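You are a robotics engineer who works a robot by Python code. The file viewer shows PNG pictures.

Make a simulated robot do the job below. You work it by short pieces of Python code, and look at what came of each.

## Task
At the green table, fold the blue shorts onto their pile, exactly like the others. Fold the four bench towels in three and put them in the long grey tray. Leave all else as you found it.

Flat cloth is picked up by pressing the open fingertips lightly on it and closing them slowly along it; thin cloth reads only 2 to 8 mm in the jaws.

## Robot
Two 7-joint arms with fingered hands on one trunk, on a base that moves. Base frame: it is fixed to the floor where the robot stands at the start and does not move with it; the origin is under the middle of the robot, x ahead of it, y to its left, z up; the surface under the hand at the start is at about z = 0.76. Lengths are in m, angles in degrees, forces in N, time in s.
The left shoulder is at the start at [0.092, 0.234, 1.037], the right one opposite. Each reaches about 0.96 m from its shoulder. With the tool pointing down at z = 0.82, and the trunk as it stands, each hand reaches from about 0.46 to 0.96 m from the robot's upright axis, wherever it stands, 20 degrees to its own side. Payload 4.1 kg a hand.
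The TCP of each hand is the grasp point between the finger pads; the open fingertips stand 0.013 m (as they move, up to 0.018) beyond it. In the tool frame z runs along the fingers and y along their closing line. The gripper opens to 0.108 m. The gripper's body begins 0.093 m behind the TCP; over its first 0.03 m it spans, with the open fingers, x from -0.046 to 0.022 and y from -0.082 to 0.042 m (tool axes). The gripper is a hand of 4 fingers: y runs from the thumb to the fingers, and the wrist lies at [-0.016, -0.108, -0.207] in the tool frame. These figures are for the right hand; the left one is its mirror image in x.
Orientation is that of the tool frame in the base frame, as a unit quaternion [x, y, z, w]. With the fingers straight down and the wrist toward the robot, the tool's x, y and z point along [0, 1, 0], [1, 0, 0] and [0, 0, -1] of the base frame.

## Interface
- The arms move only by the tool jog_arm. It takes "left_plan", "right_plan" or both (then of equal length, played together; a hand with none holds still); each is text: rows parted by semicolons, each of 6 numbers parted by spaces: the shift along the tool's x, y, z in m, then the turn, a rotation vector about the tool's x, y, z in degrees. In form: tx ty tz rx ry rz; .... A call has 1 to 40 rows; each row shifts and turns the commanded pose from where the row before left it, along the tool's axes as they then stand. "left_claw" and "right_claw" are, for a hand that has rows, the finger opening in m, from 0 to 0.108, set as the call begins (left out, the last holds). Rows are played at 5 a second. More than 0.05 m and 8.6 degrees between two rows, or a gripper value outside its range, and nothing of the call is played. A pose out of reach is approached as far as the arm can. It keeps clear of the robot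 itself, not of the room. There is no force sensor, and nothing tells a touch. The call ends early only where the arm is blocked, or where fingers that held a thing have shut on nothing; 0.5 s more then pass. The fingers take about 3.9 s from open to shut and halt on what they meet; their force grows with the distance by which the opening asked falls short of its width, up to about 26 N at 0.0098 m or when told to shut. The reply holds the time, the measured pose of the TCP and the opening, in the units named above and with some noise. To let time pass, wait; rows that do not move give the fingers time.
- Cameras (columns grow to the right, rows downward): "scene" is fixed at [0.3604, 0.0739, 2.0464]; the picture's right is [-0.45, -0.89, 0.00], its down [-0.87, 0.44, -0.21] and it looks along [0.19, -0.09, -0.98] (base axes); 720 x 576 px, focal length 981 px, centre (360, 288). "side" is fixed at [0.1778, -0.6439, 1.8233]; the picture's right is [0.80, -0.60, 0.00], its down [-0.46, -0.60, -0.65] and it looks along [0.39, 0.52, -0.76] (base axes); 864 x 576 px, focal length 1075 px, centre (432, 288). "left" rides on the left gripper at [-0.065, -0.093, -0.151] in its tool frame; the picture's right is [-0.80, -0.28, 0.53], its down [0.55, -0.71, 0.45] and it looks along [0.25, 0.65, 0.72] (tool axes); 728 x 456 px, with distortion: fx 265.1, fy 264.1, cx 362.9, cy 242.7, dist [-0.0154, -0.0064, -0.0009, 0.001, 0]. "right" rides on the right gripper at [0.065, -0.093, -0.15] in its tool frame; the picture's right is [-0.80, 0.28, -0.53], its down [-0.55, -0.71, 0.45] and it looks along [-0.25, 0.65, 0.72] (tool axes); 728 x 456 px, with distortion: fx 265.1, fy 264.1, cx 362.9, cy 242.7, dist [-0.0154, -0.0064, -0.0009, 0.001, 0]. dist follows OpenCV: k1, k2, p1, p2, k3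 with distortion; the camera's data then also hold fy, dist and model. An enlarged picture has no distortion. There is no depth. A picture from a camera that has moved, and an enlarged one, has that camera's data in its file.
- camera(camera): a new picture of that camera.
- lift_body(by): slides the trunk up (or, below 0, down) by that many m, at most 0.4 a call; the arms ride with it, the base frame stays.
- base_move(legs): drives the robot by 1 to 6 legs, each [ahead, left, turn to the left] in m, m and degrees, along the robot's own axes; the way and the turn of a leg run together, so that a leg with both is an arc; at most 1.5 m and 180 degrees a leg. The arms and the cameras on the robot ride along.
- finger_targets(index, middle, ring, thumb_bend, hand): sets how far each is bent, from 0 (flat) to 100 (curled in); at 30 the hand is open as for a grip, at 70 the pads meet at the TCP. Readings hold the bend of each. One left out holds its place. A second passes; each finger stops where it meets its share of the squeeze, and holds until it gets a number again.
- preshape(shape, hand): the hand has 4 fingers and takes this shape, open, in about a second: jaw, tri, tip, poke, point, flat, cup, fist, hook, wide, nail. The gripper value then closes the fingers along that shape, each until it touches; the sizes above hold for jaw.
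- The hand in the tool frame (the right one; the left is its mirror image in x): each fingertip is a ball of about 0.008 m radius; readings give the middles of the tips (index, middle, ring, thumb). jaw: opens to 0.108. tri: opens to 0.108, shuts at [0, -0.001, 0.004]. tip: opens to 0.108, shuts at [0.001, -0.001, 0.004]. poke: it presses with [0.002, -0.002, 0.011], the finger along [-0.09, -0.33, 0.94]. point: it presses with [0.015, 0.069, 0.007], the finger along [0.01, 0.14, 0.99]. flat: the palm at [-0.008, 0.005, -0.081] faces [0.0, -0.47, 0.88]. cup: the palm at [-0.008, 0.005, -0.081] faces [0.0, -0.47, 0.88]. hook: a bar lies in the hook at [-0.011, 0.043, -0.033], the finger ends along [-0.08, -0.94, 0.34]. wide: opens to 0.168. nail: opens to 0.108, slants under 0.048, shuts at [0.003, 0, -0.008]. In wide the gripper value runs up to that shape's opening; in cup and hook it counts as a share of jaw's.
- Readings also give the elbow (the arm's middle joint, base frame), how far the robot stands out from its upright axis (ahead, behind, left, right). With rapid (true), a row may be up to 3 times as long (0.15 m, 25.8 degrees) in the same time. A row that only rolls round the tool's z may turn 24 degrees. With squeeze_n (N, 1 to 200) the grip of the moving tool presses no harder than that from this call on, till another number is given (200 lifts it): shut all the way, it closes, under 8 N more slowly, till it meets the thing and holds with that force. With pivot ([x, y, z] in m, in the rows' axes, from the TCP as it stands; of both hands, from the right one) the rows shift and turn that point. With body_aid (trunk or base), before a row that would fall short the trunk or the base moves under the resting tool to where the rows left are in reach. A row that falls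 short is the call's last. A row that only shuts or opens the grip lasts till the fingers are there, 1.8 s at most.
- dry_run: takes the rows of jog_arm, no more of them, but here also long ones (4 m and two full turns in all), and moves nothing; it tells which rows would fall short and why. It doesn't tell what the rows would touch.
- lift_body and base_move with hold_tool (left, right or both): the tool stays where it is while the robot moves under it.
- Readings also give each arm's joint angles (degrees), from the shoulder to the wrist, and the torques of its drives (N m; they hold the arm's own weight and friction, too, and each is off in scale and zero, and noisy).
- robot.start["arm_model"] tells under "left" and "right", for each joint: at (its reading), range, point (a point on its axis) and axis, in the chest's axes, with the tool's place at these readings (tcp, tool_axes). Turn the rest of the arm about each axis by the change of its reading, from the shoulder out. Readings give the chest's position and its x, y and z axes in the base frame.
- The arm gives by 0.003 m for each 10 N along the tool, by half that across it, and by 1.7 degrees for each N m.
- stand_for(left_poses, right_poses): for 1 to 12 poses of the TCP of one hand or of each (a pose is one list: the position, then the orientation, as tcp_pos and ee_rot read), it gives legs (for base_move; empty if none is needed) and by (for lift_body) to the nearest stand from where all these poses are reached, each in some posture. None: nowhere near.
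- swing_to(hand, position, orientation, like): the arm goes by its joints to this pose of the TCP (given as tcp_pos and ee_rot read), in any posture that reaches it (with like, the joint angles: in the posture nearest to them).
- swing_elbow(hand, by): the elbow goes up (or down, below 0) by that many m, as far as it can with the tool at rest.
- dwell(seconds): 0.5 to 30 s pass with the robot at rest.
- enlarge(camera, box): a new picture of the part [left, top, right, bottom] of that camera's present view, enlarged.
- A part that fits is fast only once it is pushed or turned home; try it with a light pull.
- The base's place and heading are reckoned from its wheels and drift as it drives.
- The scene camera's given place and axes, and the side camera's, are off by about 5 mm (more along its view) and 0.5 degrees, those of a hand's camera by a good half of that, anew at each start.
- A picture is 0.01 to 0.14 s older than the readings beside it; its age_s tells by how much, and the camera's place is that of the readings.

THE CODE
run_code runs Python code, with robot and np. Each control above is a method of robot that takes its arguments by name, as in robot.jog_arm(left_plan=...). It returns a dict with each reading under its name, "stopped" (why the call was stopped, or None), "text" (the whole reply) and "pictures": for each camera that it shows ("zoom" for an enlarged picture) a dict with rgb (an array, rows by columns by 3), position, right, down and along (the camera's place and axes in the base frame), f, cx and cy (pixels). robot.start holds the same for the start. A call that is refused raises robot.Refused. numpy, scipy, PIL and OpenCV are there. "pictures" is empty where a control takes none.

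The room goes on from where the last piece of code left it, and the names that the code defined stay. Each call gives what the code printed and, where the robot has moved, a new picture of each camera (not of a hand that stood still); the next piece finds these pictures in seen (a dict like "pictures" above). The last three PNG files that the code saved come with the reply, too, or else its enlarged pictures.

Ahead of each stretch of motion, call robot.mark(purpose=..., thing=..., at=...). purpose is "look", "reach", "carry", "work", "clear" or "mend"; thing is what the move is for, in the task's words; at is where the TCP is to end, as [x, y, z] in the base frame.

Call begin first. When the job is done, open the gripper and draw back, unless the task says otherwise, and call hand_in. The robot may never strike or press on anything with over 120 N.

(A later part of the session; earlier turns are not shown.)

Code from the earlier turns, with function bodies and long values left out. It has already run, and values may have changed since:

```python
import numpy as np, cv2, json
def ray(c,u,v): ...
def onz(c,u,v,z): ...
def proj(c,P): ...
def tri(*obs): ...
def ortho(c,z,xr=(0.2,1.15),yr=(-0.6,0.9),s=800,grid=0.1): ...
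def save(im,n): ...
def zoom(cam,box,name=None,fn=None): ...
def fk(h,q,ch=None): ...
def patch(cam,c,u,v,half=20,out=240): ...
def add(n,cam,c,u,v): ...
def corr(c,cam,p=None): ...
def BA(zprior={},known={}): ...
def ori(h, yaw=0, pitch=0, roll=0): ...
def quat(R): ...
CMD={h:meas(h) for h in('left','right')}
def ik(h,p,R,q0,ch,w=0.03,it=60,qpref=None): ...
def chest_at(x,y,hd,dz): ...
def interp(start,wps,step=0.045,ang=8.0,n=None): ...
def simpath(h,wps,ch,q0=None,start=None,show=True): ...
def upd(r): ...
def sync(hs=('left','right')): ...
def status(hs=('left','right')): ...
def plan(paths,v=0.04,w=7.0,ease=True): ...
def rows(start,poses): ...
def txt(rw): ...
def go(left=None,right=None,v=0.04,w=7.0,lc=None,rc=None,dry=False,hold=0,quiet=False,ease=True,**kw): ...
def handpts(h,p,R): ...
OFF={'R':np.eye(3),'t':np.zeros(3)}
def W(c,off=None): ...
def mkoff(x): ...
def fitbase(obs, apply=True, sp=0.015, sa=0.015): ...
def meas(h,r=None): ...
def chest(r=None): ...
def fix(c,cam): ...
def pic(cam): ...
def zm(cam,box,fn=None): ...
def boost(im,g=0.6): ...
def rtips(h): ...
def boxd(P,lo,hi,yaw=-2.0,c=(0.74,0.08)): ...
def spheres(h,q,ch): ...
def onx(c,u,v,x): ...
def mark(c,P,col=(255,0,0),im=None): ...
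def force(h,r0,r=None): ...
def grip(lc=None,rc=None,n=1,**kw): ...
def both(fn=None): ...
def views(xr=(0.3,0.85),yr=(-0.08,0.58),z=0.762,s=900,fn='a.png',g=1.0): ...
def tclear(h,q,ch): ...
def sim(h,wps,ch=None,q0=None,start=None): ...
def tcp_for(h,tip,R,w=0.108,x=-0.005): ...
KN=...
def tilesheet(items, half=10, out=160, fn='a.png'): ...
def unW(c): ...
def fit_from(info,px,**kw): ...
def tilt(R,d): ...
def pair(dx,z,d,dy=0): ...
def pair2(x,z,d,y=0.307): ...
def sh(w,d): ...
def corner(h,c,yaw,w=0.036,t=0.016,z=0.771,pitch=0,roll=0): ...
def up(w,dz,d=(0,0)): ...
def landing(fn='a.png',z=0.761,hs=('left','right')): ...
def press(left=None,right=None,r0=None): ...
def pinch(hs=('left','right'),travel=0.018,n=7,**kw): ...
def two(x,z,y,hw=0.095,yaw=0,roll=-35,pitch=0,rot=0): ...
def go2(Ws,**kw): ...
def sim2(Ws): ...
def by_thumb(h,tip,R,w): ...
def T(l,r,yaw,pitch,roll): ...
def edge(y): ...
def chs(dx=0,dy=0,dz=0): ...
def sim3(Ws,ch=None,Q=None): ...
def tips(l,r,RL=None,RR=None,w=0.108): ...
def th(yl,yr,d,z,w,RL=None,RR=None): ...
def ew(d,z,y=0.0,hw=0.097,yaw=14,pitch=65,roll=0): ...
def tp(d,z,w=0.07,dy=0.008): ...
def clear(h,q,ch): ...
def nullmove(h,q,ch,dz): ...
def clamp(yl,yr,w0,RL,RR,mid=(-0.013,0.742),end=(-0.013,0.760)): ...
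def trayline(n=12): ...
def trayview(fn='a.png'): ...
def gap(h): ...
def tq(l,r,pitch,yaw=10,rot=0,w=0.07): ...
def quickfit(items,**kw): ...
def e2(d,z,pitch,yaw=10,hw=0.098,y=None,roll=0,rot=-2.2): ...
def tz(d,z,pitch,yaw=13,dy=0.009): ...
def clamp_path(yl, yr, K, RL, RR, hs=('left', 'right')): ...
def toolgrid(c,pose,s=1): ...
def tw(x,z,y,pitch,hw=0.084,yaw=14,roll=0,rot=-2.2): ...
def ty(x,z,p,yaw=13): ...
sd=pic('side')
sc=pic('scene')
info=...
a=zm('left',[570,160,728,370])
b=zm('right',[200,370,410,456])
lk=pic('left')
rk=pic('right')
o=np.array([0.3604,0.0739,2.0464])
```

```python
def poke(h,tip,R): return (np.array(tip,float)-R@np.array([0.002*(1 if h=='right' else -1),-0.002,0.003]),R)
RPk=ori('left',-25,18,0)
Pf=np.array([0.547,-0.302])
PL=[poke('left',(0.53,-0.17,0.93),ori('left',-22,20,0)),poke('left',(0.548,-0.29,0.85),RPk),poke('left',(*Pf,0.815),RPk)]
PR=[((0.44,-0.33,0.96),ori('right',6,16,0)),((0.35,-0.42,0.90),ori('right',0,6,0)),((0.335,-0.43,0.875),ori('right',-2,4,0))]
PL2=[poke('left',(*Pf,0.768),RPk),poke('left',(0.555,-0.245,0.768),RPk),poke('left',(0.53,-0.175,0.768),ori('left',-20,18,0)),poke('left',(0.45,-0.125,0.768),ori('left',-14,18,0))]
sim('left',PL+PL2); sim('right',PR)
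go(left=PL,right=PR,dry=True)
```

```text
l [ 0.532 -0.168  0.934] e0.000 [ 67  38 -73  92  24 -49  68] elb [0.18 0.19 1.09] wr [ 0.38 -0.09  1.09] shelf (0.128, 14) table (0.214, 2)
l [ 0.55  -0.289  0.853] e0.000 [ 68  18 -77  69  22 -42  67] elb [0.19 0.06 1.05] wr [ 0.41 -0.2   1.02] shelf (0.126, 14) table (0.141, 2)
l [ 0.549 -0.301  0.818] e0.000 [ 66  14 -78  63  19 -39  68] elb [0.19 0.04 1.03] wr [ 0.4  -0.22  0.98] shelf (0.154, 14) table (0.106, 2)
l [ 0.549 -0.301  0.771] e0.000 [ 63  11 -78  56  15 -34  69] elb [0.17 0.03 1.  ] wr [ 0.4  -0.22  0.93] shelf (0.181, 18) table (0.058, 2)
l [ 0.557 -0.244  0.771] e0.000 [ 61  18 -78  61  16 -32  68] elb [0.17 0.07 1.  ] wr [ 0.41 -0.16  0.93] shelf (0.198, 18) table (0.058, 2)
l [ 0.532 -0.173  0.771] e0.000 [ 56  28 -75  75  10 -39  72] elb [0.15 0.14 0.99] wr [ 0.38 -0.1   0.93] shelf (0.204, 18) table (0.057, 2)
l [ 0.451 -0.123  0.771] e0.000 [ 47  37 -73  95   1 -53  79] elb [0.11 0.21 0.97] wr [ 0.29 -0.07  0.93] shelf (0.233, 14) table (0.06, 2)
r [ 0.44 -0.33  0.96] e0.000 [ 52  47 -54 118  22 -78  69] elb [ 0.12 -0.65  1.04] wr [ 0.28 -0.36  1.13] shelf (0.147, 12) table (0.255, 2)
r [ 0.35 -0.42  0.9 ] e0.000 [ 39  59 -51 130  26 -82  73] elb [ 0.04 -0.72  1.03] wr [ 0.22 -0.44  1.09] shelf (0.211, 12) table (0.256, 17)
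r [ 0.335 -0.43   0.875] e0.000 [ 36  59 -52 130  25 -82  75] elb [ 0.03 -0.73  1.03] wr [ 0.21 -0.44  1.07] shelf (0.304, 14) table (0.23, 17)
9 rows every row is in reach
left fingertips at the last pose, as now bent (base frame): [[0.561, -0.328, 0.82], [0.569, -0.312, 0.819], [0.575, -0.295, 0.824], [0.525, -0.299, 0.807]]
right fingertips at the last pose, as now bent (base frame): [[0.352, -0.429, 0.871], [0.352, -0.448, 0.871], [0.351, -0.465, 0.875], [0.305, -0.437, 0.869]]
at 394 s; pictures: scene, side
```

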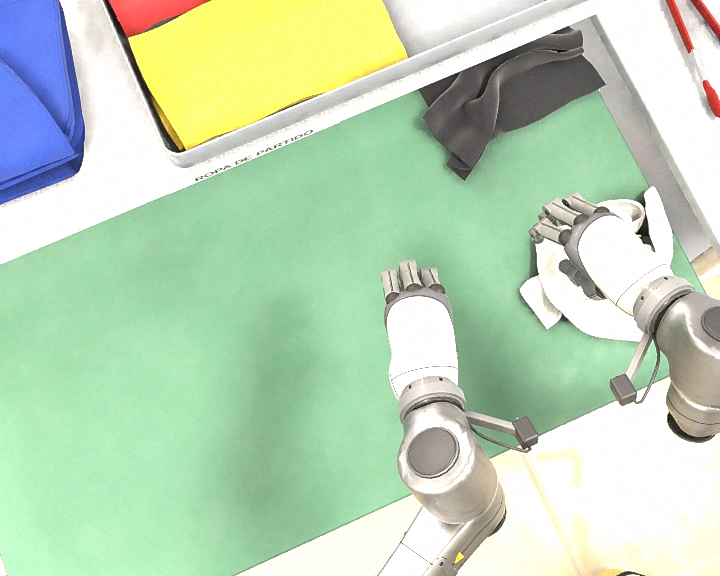

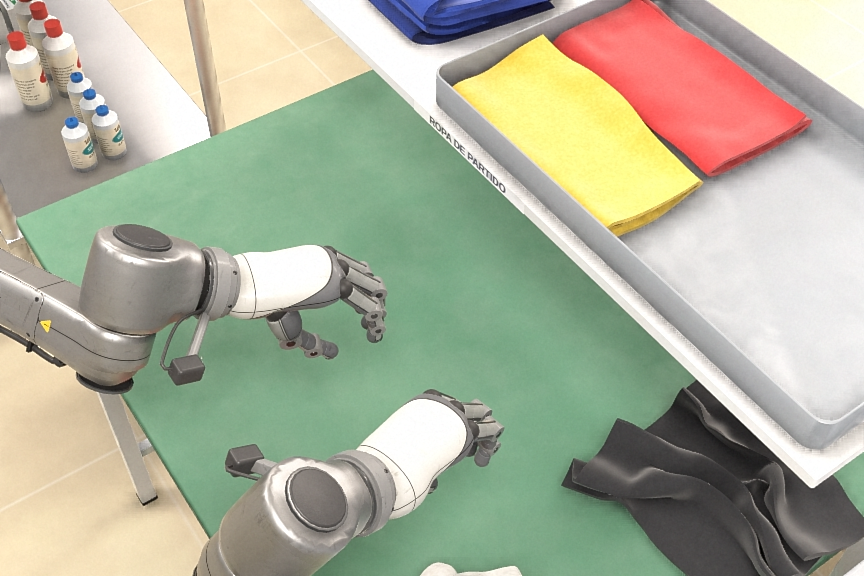

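```python
r=upd(robot.preshape(shape='poke',hand='left')); print(r['left_fingertips'],r['left_bend'])
PR=[((0.43,-0.32,0.955),ori('right',6,16,0)),((0.33,-0.39,0.89),ori('right',0,6,0)),((0.305,-0.40,0.865),ori('right',-2,4,0))]
PL=[poke('left',(0.53,-0.16,0.93),ori('left',-22,18,0)),poke('left',(0.548,-0.28,0.86),ori('left',-27,14,0)),poke('left',(*Pf,0.825),ori('left',-30,12,0))]
r0=go(left=PL,right=PR,rc=0.07,v=[0.04,0.04,0.018],w=5)
print(rtips('left').round(3))
c=zm('left',[270,190,530,450]); T_=rtips('left'); im=mark(c,T_); im=mark(c,np.array([[*Pf,z] for z in(0.76,0.77,0.78,0.79)]),(0,0,255),im); save(im,'a.png')
```

```text
[[-0.0028, 0.0041, 0.0033], [0.0095, -0.004, -0.0451], [0.0269, -0.0088, -0.057], [-0.0066, -0.0007, -0.0433]] [69.0, 89.0, 93.0, 100.0]
left [ 0.5498 -0.3015  0.8271] d [ 0.7 -0.5 -1.3] 0.2deg w 0.0 q [72, 16, -81, 64, 36, -38, 57] elb [0.197, 0.034, 1.061]
right [ 0.3058 -0.4     0.8638] d [ 0.8 -0.  -1.2] 0.1deg w 0.0688 q [36, 56, -55, 135, 20, -88, 78] elb [0.026, -0.717, 1.003]
t 398.6 base [-0.2532, -0.1978, -0.0] chest [-0.2524, -0.2005, 1.1691] stopped None
[[ 0.55  -0.304  0.824]
 [ 0.542 -0.285  0.877]
 [ 0.546 -0.269  0.884]
 [ 0.536 -0.301  0.87 ]]
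at 399 s; pictures: scene, right, left, side, a.png
```

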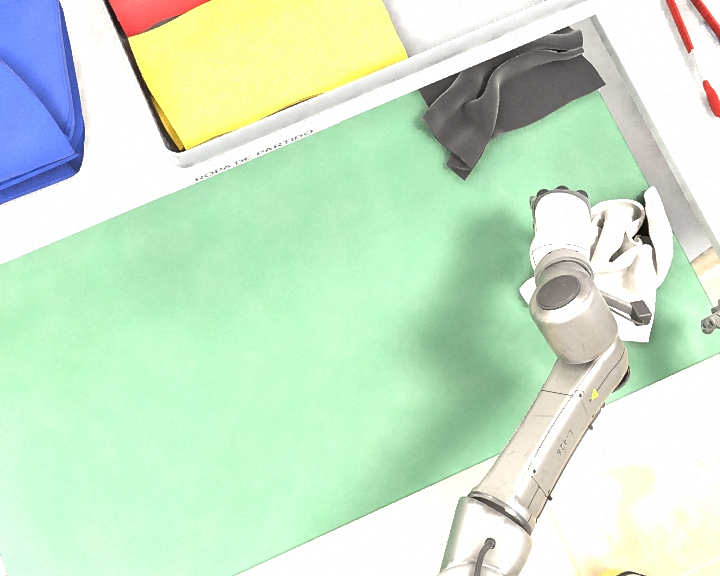

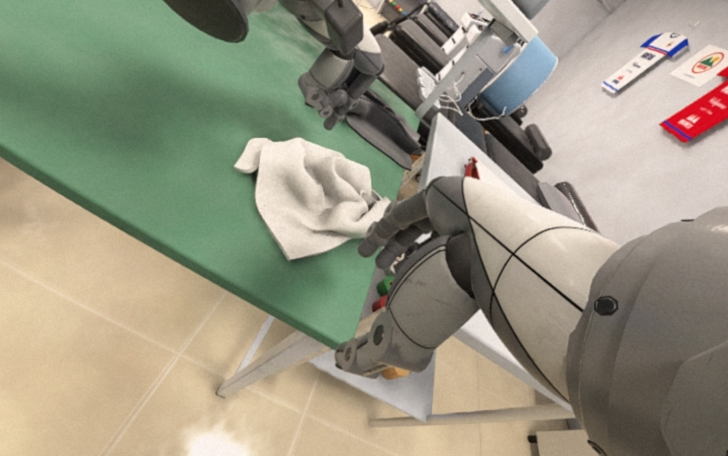

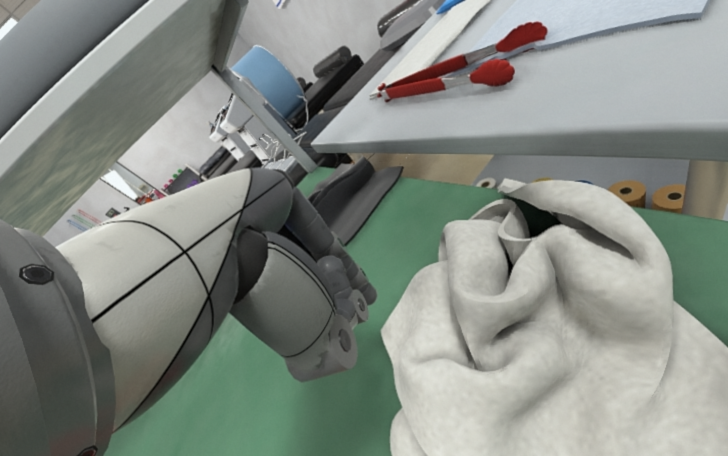

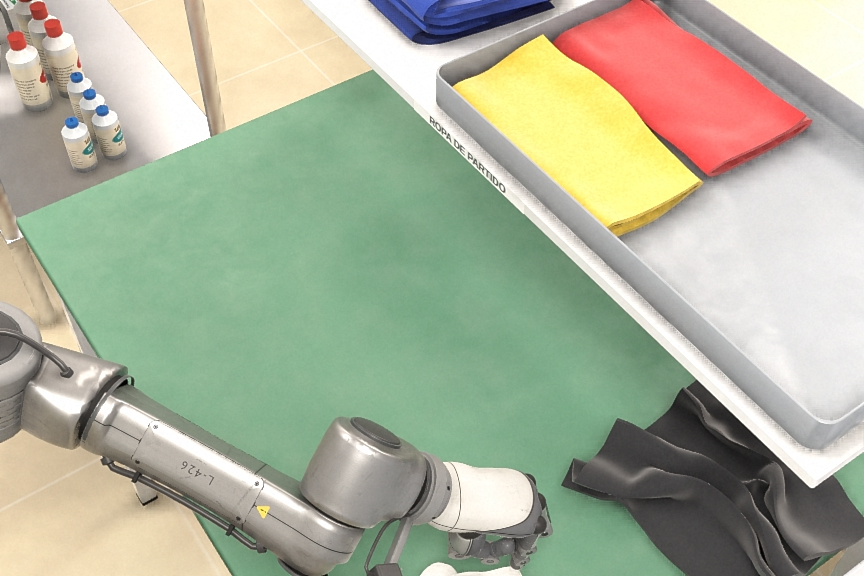

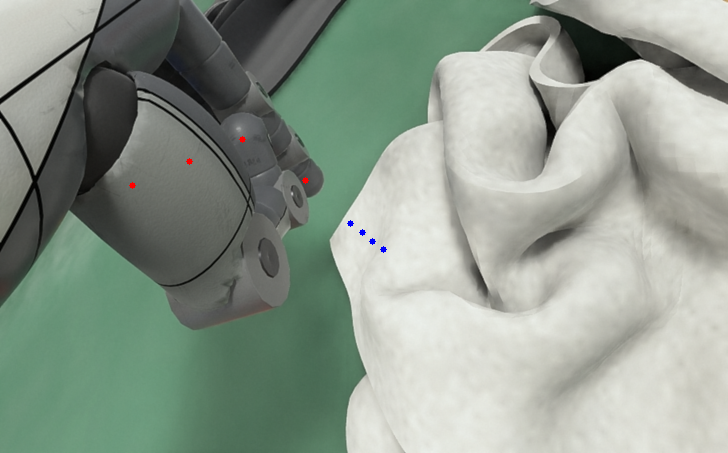

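```python
def poke(h,tip,R): return (np.array(tip,float)-R@np.array([0.0028*(1 if h=='right' else -1),0.004,0.0033]),R)
RPk=ori('left',-33,6,0); Pf=np.array([0.549,-0.302])
go(left=[poke('left',(*Pf,0.79),RPk),poke('left',(*Pf,0.768),RPk)],v=[0.014,0.007],w=4,quiet=True)
print(rtips('left')[0].round(4),force('left',r0).round(1),((meas('left')[0]-CMD['left'][0])*1000).round(1))
c=zm('right',[200,100,420,280]); d=zm('left',[280,180,560,456]); save(np.hstack([c['rgb'],d['rgb']]),'a.png')
```

```text
[ 0.5471 -0.2999  0.7718] [-2.   1.2 12.1] [ 1.3 -0.9  3.8]
at 400 s; pictures: scene, left, side, a.png
```

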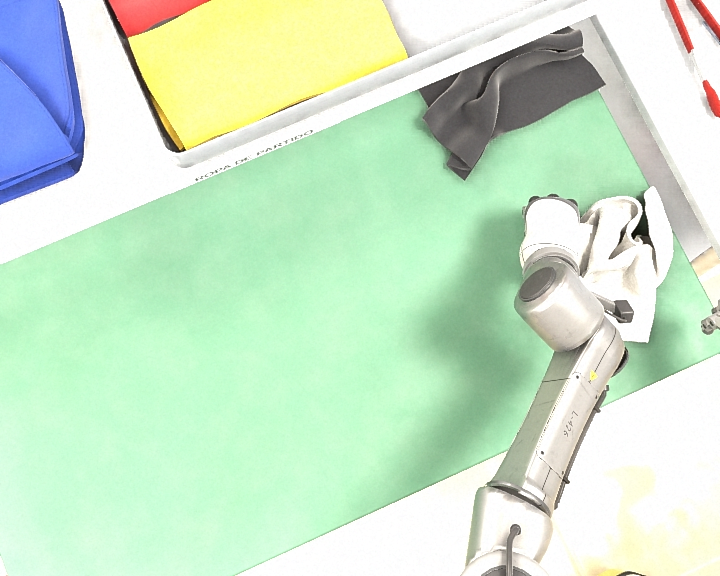

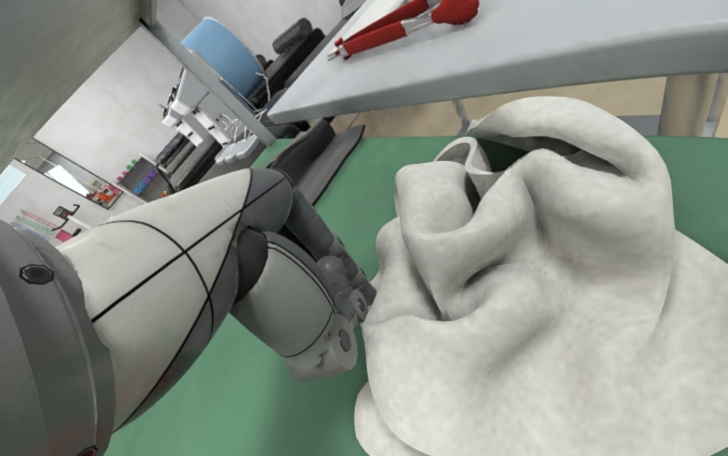

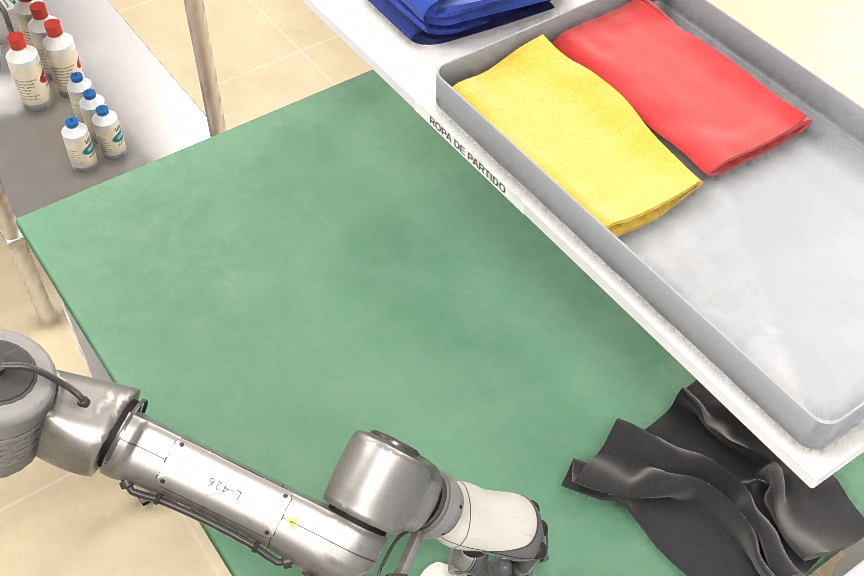

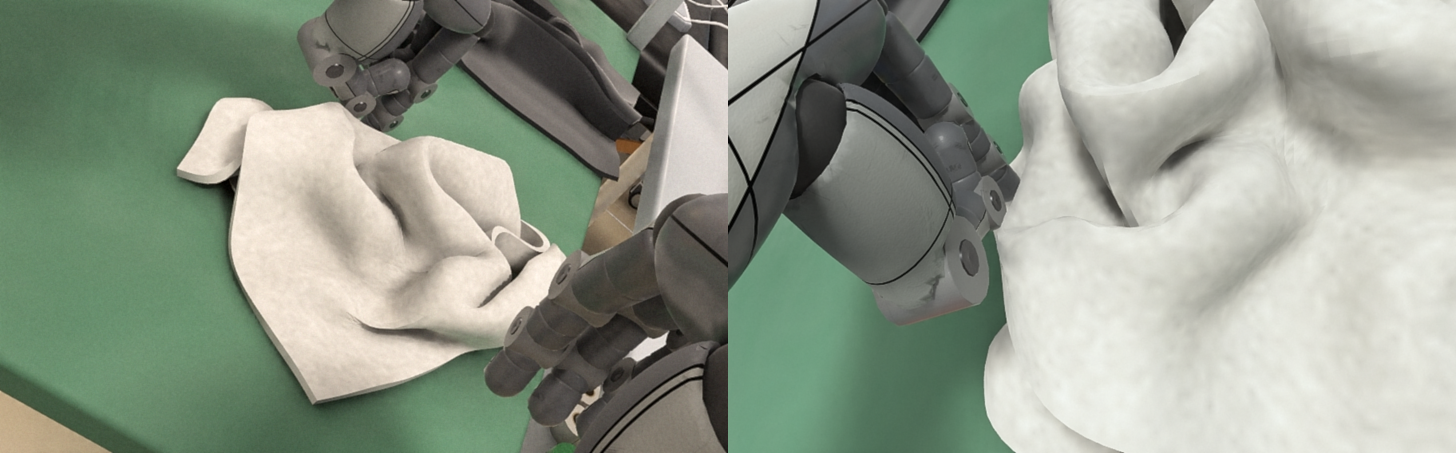

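```python
robot.mark(purpose='work',thing='white towel, spread its short edge',at=[0.47,-0.125,0.772])
zt=0.769
go(left=[poke('left',(0.557,-0.245,zt),RPk),poke('left',(0.538,-0.18,zt),ori('left',-26,8,0)),poke('left',(0.475,-0.125,zt),ori('left',-18,10,0))],v=0.018)
print(rtips('left')[0].round(4))
a=zm('scene',[400,170,700,420]); save(boost(ortho(a,0.765,(0.3,0.65),(-0.52,-0.05),2400,0.05),2.0),'b.png')
```

```text
left [ 0.4727 -0.1213  0.7733] d [ 1.1 -0.3  1.7] 0.4deg w 0.0 q [54, 38, -75, 92, 19, -49, 69] elb [0.133, 0.202, 1.009]
t 403.5 base [-0.2532, -0.1977, -0.0] chest [-0.2533, -0.2, 1.1692] stopped None
[ 0.4634 -0.1222  0.7725]
at 403 s; pictures: scene, left, side, b.png
```

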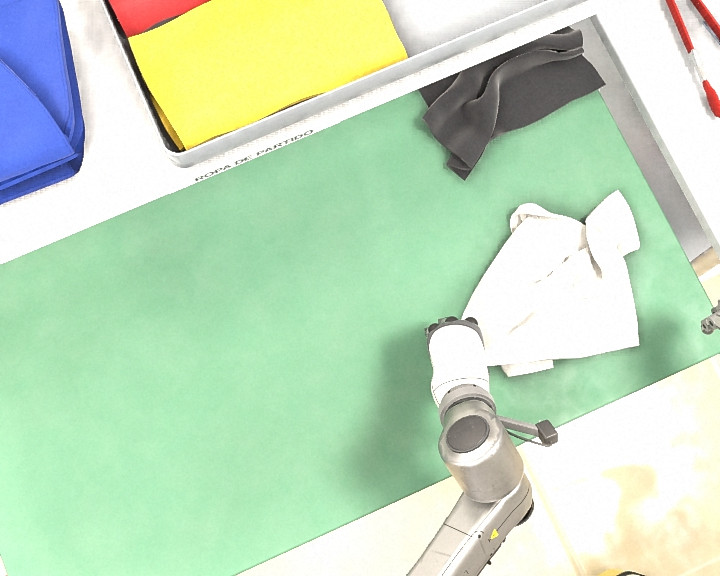

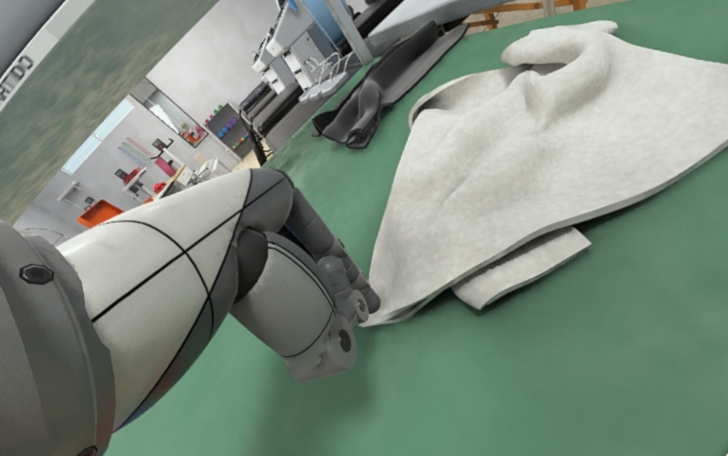

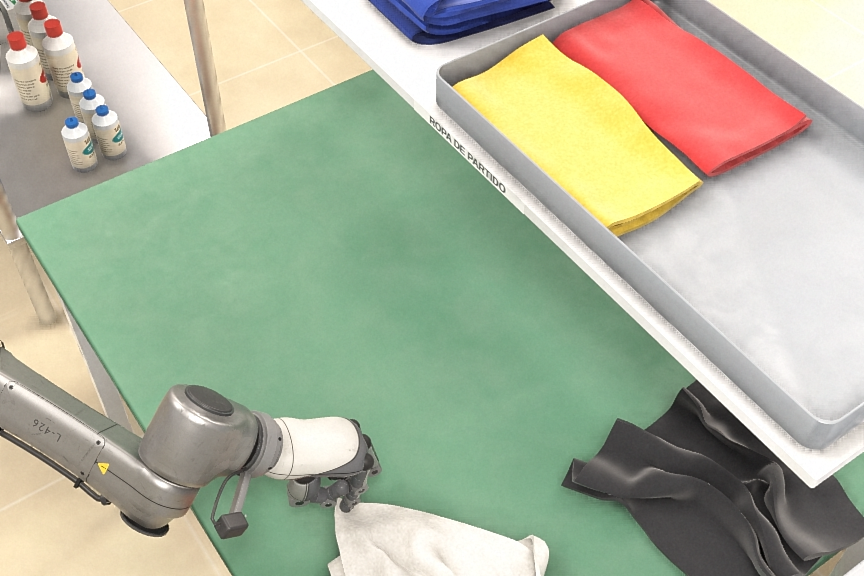

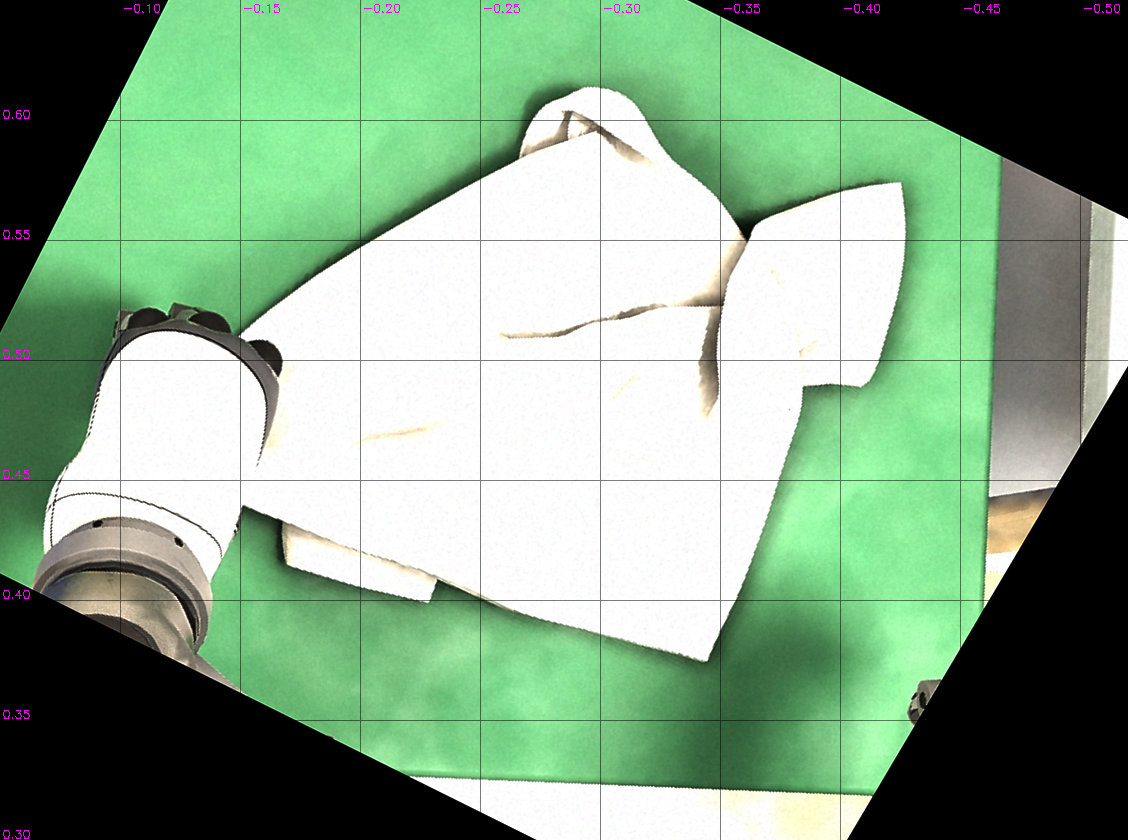

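```python
a=zm('left',[330,240,500,350]); b=zm('right',[130,80,420,280]); c=zm('side',[310,480,430,560])
save(np.hstack([a['rgb'],b['rgb'],cv2.resize(c['rgb'],(680,453))]),'a.png')
lk=pic('left');rk=pic('right');sd=pic('side'); save(rk['rgb'],'b.png')
```

```text
at 403 s; pictures: b.png
```

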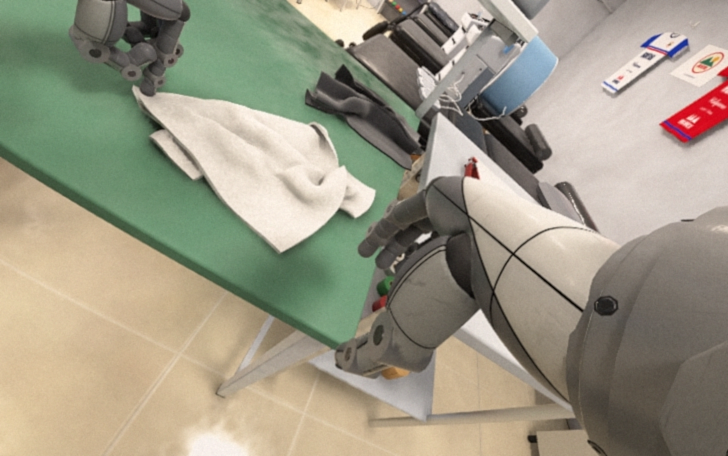

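```python
a=zm('left',[330,240,500,350]); b=zm('right',[110,60,230,140]); c=zm('side',[310,480,430,560])
save(np.hstack([cv2.resize(x['rgb'],(660,440)) for x in(a,b,c)]),'c.png')
print(tri((lk,358,325),(rk,133,87)))
```

```text
(array([ 0.4689, -0.1043,  0.7599]), [0.0001, 0.0001])
at 403 s; pictures: c.png
```

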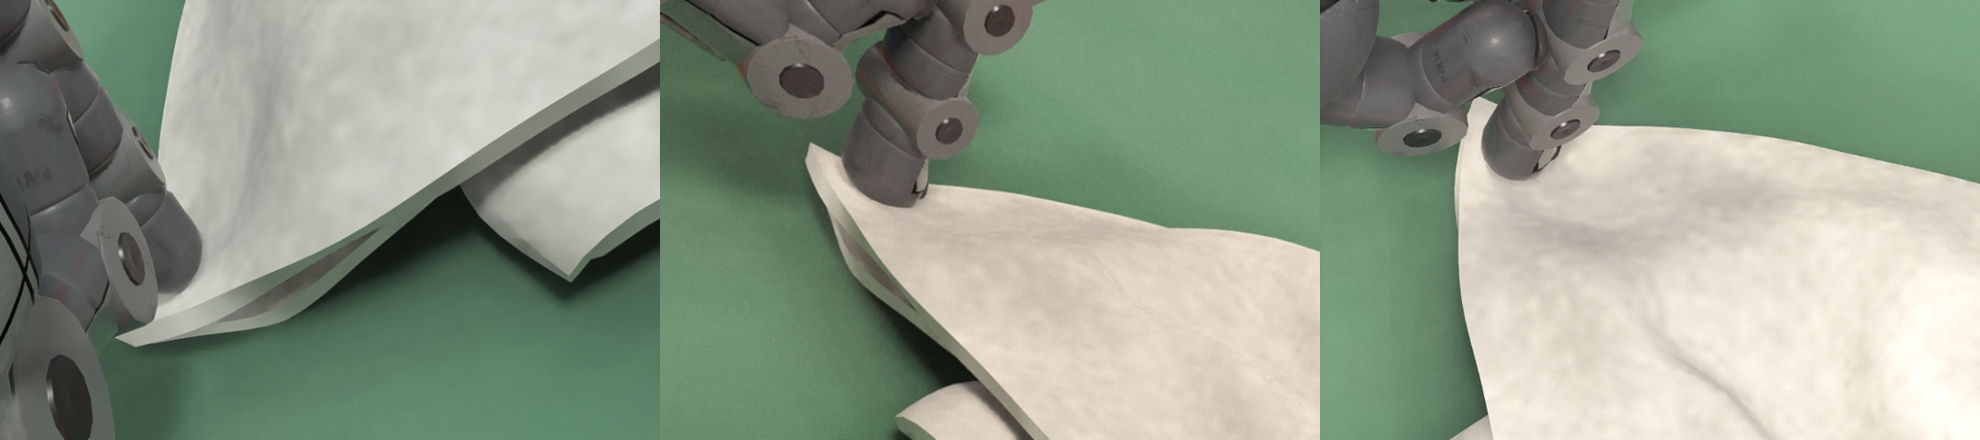

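```python
robot.mark(purpose='work',thing='white towel, draw it to the table edge',at=[0.30,-0.32,0.745])
def rt(tip,yaw,pitch,w=0.07,h='right'):
    R=ori(h,yaw,pitch,0); return (tcp_for(h,tip,R,w,0),R)
Qf=(0.4225,-0.323)
PR=[rt((0.405,-0.345,0.83),-4,-2),rt((*Qf,0.788),-6,-6)]
sim('right',PR+[rt((*Qf,0.768),-6,-6),rt((0.38,-0.319,0.768),2,-4),rt((0.358,-0.317,0.768),7,18),rt((0.333,-0.315,0.768),10,42)])
r0=go(right=PR,v=[0.03,0.018],w=5,quiet=True)
landing('a.png',z=0.763,hs=('right',))
```

```text
r [ 0.362 -0.342  0.835] e0.000 [ 45  44 -59 119  27 -89  78] elb [ 0.1  -0.64  0.99] wr [ 0.26 -0.35  1.05] shelf (0.308, 14) table (0.186, 17)
r [ 0.38  -0.319  0.796] e0.000 [ 46  39 -60 109  28 -87  78] elb [ 0.11 -0.61  0.98] wr [ 0.29 -0.33  1.01] shelf (0.308, 17) table (0.143, 17)
r [ 0.38  -0.319  0.776] e0.000 [ 45  38 -61 107  27 -85  78] elb [ 0.11 -0.61  0.97] wr [ 0.29 -0.33  0.99] shelf (0.313, 17) table (0.123, 17)
r [ 0.337 -0.32   0.775] e0.000 [ 41  42 -63 116  23 -82  75] elb [ 0.08 -0.64  0.97] wr [ 0.24 -0.34  0.99] shelf (0.331, 18) table (0.124, 17)
r [ 0.316 -0.322  0.759] e0.000 [ 29  44 -69 118 -13 -69  82] elb [ 0.01 -0.66  0.92] wr [ 0.15 -0.36  0.92] shelf (0.363, 14) table (0.118, 18)
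r [ 0.299 -0.321  0.742] e0.000 [ 16  43 -67 106 -57 -55 103] elb [-0.06 -0.67  0.88] wr [ 0.09 -0.37  0.82] shelf (0.393, 14) table (0.113, 18)
at 406 s; pictures: scene, right, side, a.png
```

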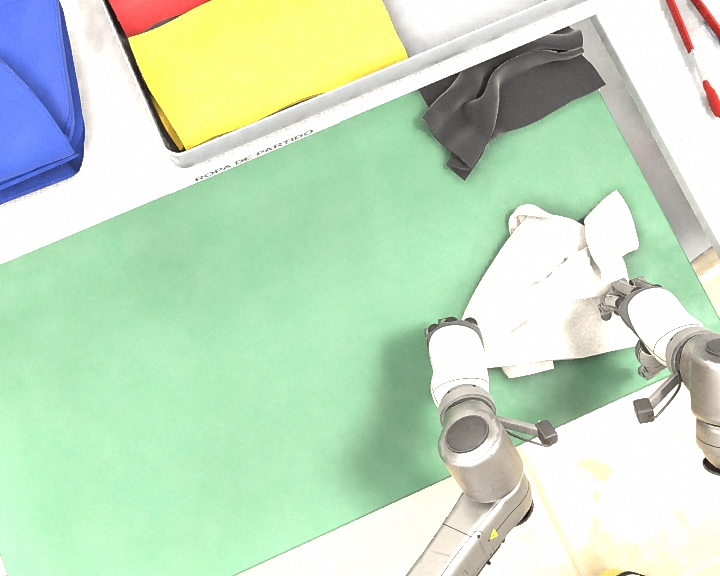

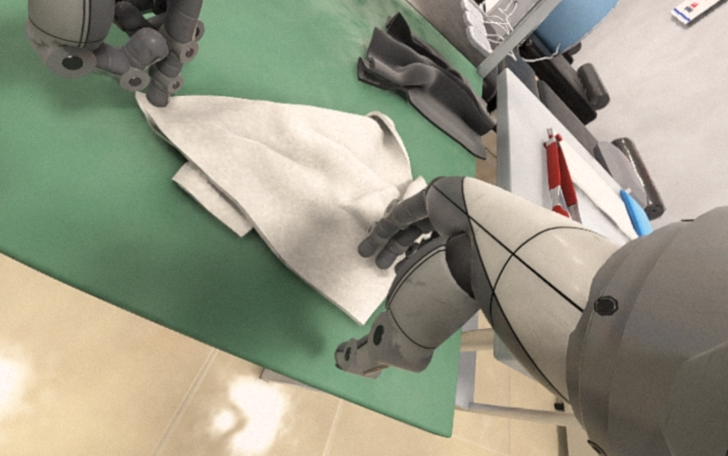

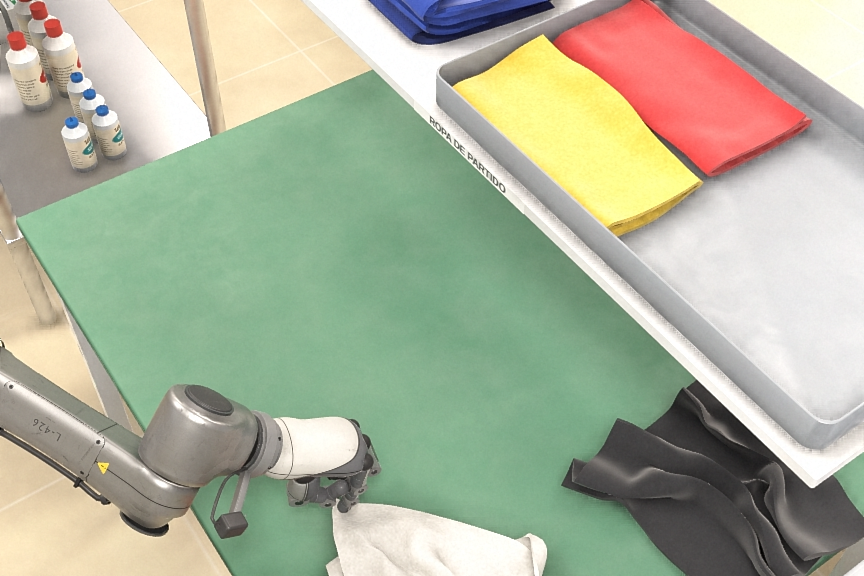

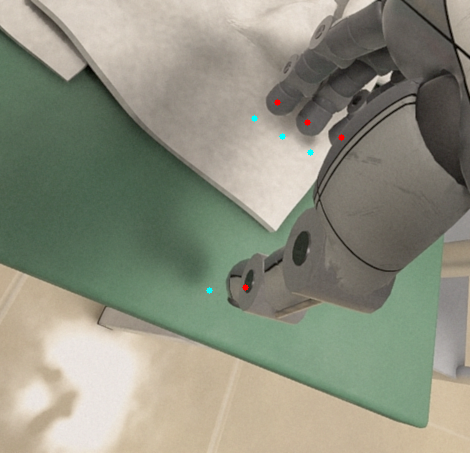

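```python
rk=pic('right'); sc=pic('scene'); print('Q hand',onz(rk,363,324,0.763).round(4),'table corner',onz(rk,450,436,0.756).round(4),'edge',onz(rk,5,257,0.756).round(4),edge(onz(rk,5,257,0.756)[1]))
press(None,rt((*Qf,0.768),-6,-6),r0)
PR=[rt((0.385,-0.32,0.768),1,-5),rt((0.358,-0.317,0.7685),7,18),rt((0.333,-0.315,0.7685),10,42)]
PL=[poke('left',(0.415,-0.115,zt),ori('left',-16,12,0)),poke('left',(0.378,-0.111,zt),ori('left',-15,16,0)),poke('left',(0.348,-0.109,zt),ori('left',-14,20,0))]
go(left=PL,right=PR,v=0.018,w=5)
print(rtips('left')[0].round(4),rtips('right').round(4))
a=zm('scene',[400,190,720,480]); save(boost(ortho(a,0.763,(0.27,0.62),(-0.50,-0.03),2400,0.05),2.0),'b.png')
```

```text
Q hand [ 0.3728 -0.3417  0.763 ] table corner [ 0.315  -0.4546  0.756 ] edge [ 0.3256 -0.1273  0.756 ] 0.3311640344510389
right d [1.  0.5 2.3] tips z [0.7707 0.7708 0.7748 0.7802] [ 2.1 -0.8  4.7]
left [ 0.3445 -0.105   0.7738] d [0.6 0.1 3.1] 0.3deg w 0.0 q [38, 44, -75, 114, -11, -62, 83] elb [0.049, 0.259, 0.954]
right [ 0.2989 -0.3199  0.7442] d [-0.   1.2  1.5] 0.4deg w 0.0703 q [15, 42, -67, 106, -58, -54, 103] elb [-0.074, -0.669, 0.883]
t 410.1 base [-0.2532, -0.1978, -0.0] chest [-0.255, -0.1992, 1.17] stopped None
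[ 0.3393 -0.1074  0.7719] [[ 0.331  -0.3051  0.7708]
 [ 0.3343 -0.3236  0.7703]
 [ 0.3347 -0.3424  0.7728]
 [ 0.2702 -0.33    0.7131]]
at 410 s; pictures: scene, right, left, side, b.png
```

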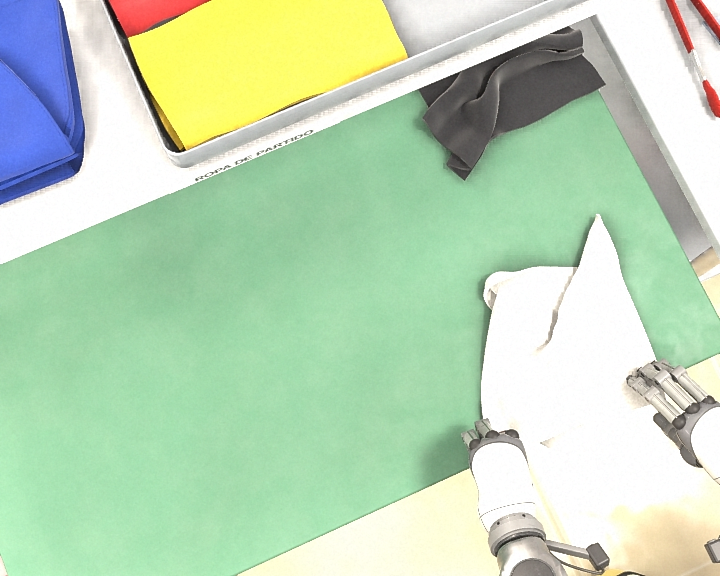

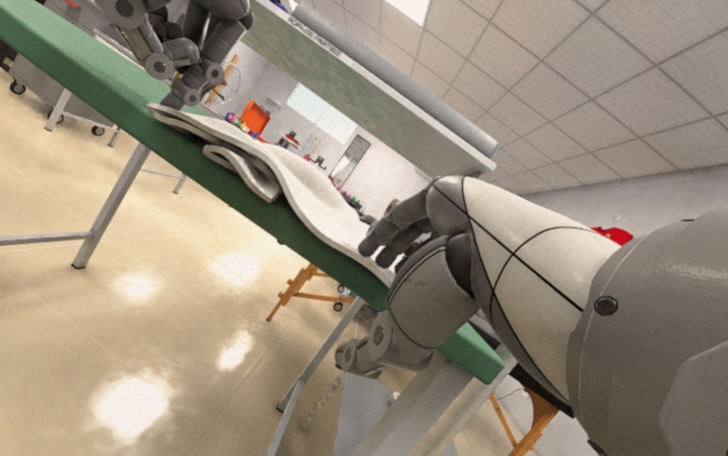

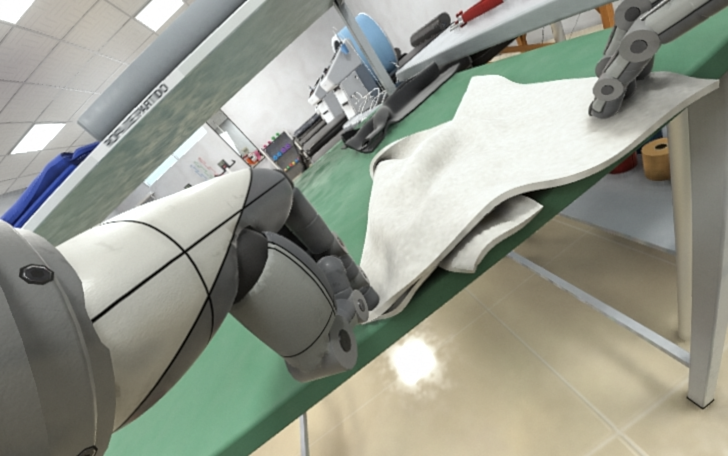

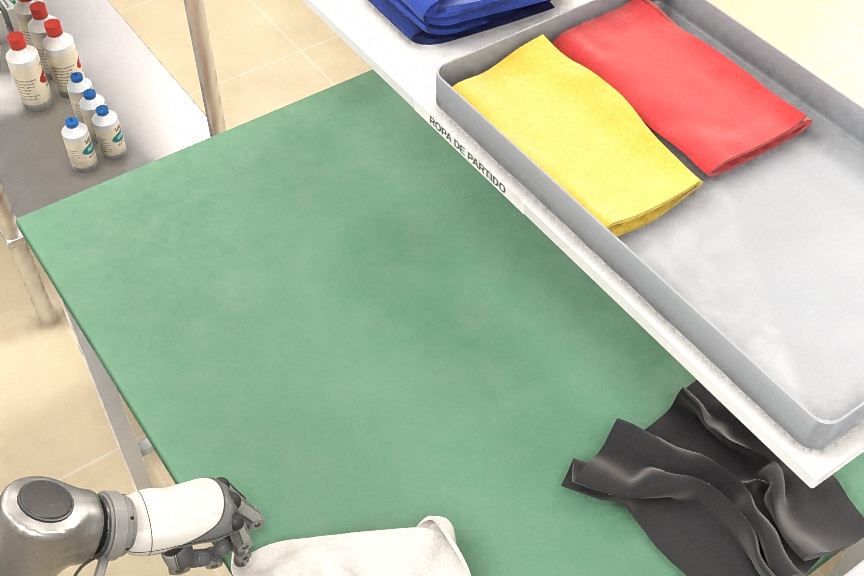

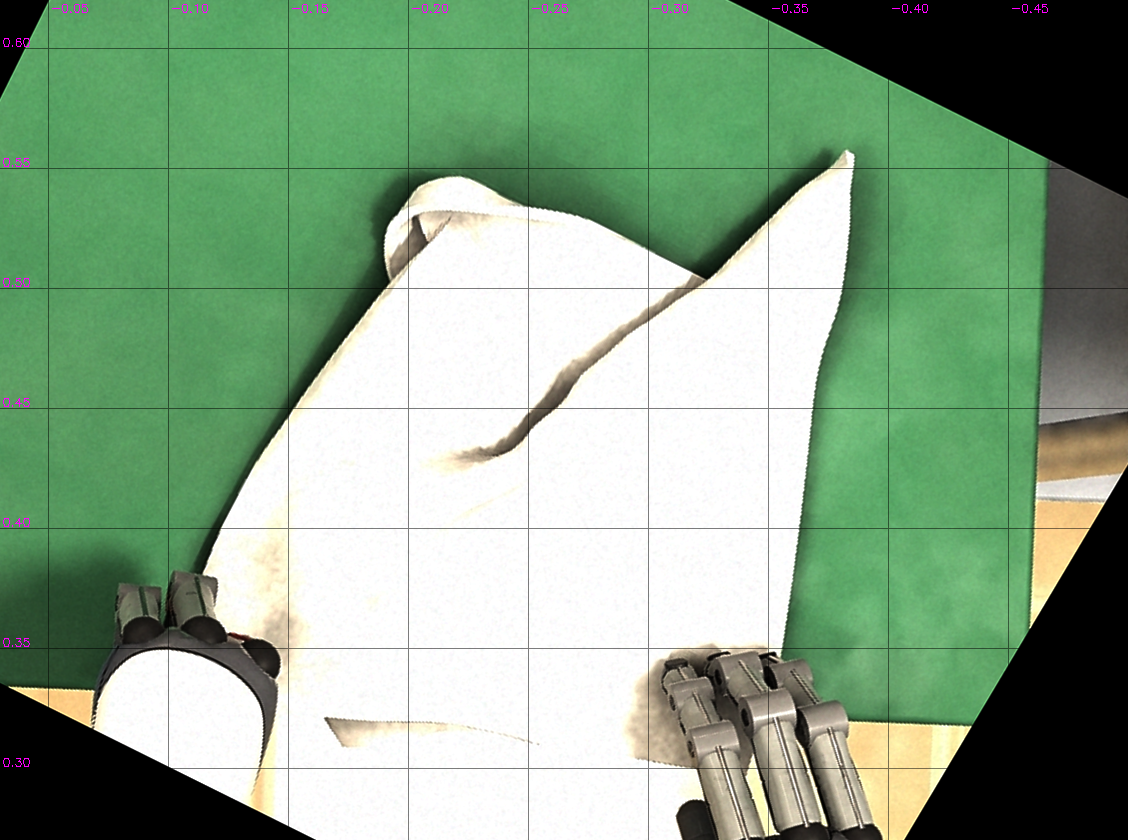

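```python
OFF['t']=OFF['t']+np.array([0.0035,-0.002,0])
for h in('left','right'): CMD[h]=(CMD[h][0]+np.array([0.0035,-0.002,0]),CMD[h][1])
status()
lk=pic('left');rk=pic('right')
a=zm('left',[340,190,560,340]); b=zm('right',[135,85,315,215]); save(np.hstack([a['rgb'],b['rgb']]),'c.png')
print('P',tri((lk,361,323),(rk,148,105)),'Q',onz(lk,719,82,0.763).round(3),'strip',tri((lk,474,271),(rk,203,149)),tri((lk,543,206),(rk,272,203)))
```

```text
left [ 0.348  -0.107   0.7738] d [0.6 0.1 3.1] 0.3deg w 0.0 q [38, 44, -75, 114, -11, -62, 83] elb [0.049, 0.259, 0.954]
right [ 0.3024 -0.3219  0.7442] d [-0.   1.2  1.5] 0.4deg w 0.0703 q [15, 42, -67, 106, -58, -54, 103] elb [-0.074, -0.669, 0.883]
t 410.1 base [-0.2532, -0.1978, -0.0] chest [-0.255, -0.1992, 1.17] stopped None
P (array([ 0.3408, -0.0953,  0.7634]), [0.0007, 0.0007]) Q [ 0.296 -0.336  0.763] strip (array([ 0.31  , -0.1698,  0.7645]), [0.0006, 0.0006]) (array([ 0.318 , -0.2284,  0.7598]), [0.0007, 0.0007])
at 410 s; pictures: c.png
```

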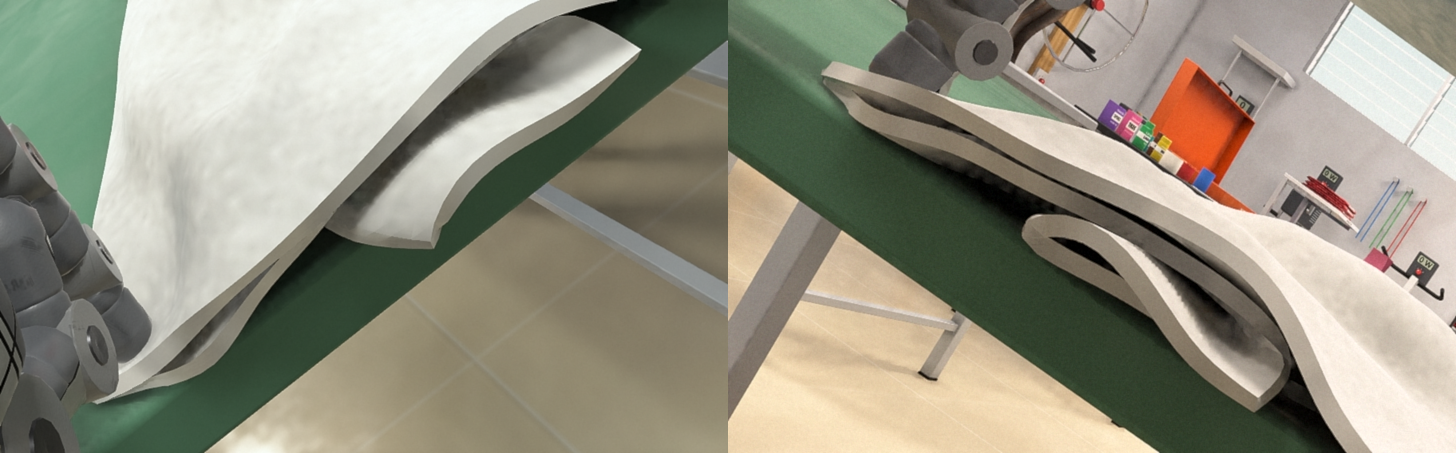

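```python
def drag(path,c=(0.415,-0.25),P=(0.343,-0.109),pts=None,rho=0.085):
    c=np.array(c,float); r=np.array(P)-c; L={k:np.array(v)-c for k,v in pts.items()}; th_=0; cur=np.array(P,float); mn=9
    for tgt in path:
        n=int(np.linalg.norm(np.array(tgt)-cur)/0.002); d=(np.array(tgt)-cur)/n
        for i in range(n):
            R=np.array([[np.cos(th_),-np.sin(th_)],[np.sin(th_),np.cos(th_)]]); rr=R@r; t=np.array([-rr[1],rr[0]])
            f=np.linalg.solve(np.eye(2)+np.outer(t,t)/rho**2,d); c+=f; th_+=t@f/rho**2; mn=min(mn,(c+R@L['Q'])[0])
        cur=np.array(tgt,float); print(tgt,'rot %.0f'%np.degrees(th_),{k:(c+R@v).round(3).tolist() for k,v in L.items()},'minQx %.3f'%mn)
pts={'Q':(0.298,-0.35),'S':(0.557,-0.383),'far':(0.545,-0.215),'R':(0.318,-0.228)}
drag([(0.40,-0.03),(0.48,0.02),(0.56,0.05),(0.61,0.07)],pts=pts); print()
drag([(0.42,-0.04),(0.51,-0.01),(0.60,0.0)],pts=pts); print()
drag([(0.42,-0.02),(0.50,0.06),(0.57,0.12)],pts=pts)
```

```text
(0.4, -0.03) rot -21 {'Q': [0.271, -0.239], 'S': [0.501, -0.363], 'far': [0.55, -0.202], 'R': [0.333, -0.132]} minQx 0.271
(0.48, 0.02) rot -42 {'Q': [0.284, -0.129], 'S': [0.455, -0.327], 'far': [0.558, -0.194], 'R': [0.381, -0.052]} minQx 0.270
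(0.56, 0.05) rot -59 {'Q': [0.329, -0.035], 'S': [0.434, -0.274], 'far': [0.572, -0.178], 'R': [0.444, 0.01]} minQx 0.270
(0.61, 0.07) rot -67 {'Q': [0.37, 0.018], 'S': [0.44, -0.234], 'far': [0.59, -0.157], 'R': [0.49, 0.047]} minQx 0.270

(0.42, -0.04) rot -25 {'Q': [0.276, -0.24], 'S': [0.497, -0.379], 'far': [0.557, -0.222], 'R': [0.346, -0.138]} minQx 0.276
(0.51, -0.01) rot -49 {'Q': [0.299, -0.137], 'S': [0.447, -0.352], 'far': [0.564, -0.231], 'R': [0.403, -0.071]} minQx 0.276
(0.6, 0.0) rot -69 {'Q': [0.359, -0.048], 'S': [0.424, -0.3], 'far': [0.576, -0.227], 'R': [0.479, -0.021]} minQx 0.276

(0.42, -0.02) rot -27 {'Q': [0.272, -0.217], 'S': [0.49, -0.361], 'far': [0.554, -0.205], 'R': [0.344, -0.116]} minQx 0.272
(0.5, 0.06) rot -45 {'Q': [0.298, -0.08], 'S': [0.458, -0.285], 'far': [0.568, -0.158], 'R': [0.398, -0.007]} minQx 0.272
(0.57, 0.12) rot -56 {'Q': [0.345, 0.022], 'S': [0.462, -0.211], 'far': [0.595, -0.107], 'R': [0.457, 0.074]} minQx 0.272
at 410 s; pictures: none, as the robot has not moved
```

```python
robot.mark(purpose='mend',thing='white towel, turn its short edge toward me',at=[0.60,0.0,0.772])
go(right=[up(CMD['right'],0.018,(-0.012,0))],v=0.012,quiet=True)
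zt=0.769
PL=[poke('left',(0.375,-0.075,zt),ori('left',-14,19,0)),poke('left',(0.425,-0.038,zt),ori('left',-14,18,0)),poke('left',(0.512,-0.01,zt),ori('left',-14,17,0)),poke('left',(0.598,0.0,zt),ori('left',-14,16,0))]
PR=[rt((0.30,-0.335,0.82),10,34),rt((0.315,-0.34,0.85),10,22),rt((0.36,-0.335,0.86),6,8),rt((0.40,-0.325,0.855),0,0)]
sim('left',PL); sim('right',PR)
go(left=PL,right=PR,v=0.02,w=6)
print(rtips('left')[0].round(4))
a=zm('scene',[300,170,680,480]); save(boost(ortho(a,0.763,(0.27,0.67),(-0.45,0.08),2200,0.05),2.0),'b.png')
```

```text
l [ 0.371 -0.071  0.771] e0.000 [ 39  47 -73 111  -7 -56  83] elb [0.05 0.28 0.97] wr [ 0.21 -0.01  0.93] shelf (0.35, 14) table (0.122, 3)
l [ 0.421 -0.034  0.771] e0.000 [ 42  50 -73 104  -1 -48  81] elb [0.06 0.29 0.99] wr [0.26 0.02 0.93] shelf (0.31, 14) table (0.104, 3)
l [ 0.508 -0.006  0.771] e0.000 [ 50  47 -74  87   9 -36  76] elb [0.1  0.26 1.02] wr [0.35 0.05 0.94] shelf (0.248, 14) table (0.068, 2)
l [0.594 0.004 0.771] e0.000 [ 59  39 -80  66  23 -25  68] elb [0.15 0.21 1.04] wr [0.44 0.06 0.94] shelf (0.189, 18) table (0.062, 2)
r [ 0.263 -0.342  0.799] e0.000 [ 15  49 -66 125 -40 -63  88] elb [-0.07 -0.7   0.91] wr [ 0.06 -0.39  0.91] shelf (0.416, 12) table (0.148, 18)
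r [ 0.274 -0.347  0.838] e0.000 [ 25  52 -65 134 -14 -73  78] elb [-0.01 -0.71  0.95] wr [ 0.1  -0.39  0.99] shelf (0.392, 14) table (0.185, 18)
r [ 0.317 -0.34   0.858] e0.000 [ 38  49 -60 131  14 -84  75] elb [ 0.06 -0.68  0.98] wr [ 0.18 -0.37  1.05] shelf (0.337, 14) table (0.205, 18)
r [ 0.357 -0.325  0.859] e0.000 [ 46  44 -58 122  26 -90  76] elb [ 0.11 -0.64  1.  ] wr [ 0.25 -0.34  1.07] shelf (0.301, 14) table (0.211, 17)
left [0.5942 0.0037 0.7729] d [ 0.1 -0.2  1.8] 0.2deg w 0.0 q [59, 40, -79, 68, 23, -25, 68] elb [0.144, 0.208, 1.038]
right [ 0.3569 -0.3248  0.858 ] d [-0.1  0.2 -1. ] 0.2deg w 0.0697 q [45, 44, -58, 122, 26, -90, 76] elb [0.093, -0.646, 0.993]
t 415.4 base [-0.2532, -0.1977, -0.0] chest [-0.2534, -0.1992, 1.1691] stopped None
[0.5853 0.0011 0.772 ]
at 415 s; pictures: scene, right, left, side, b.png
```

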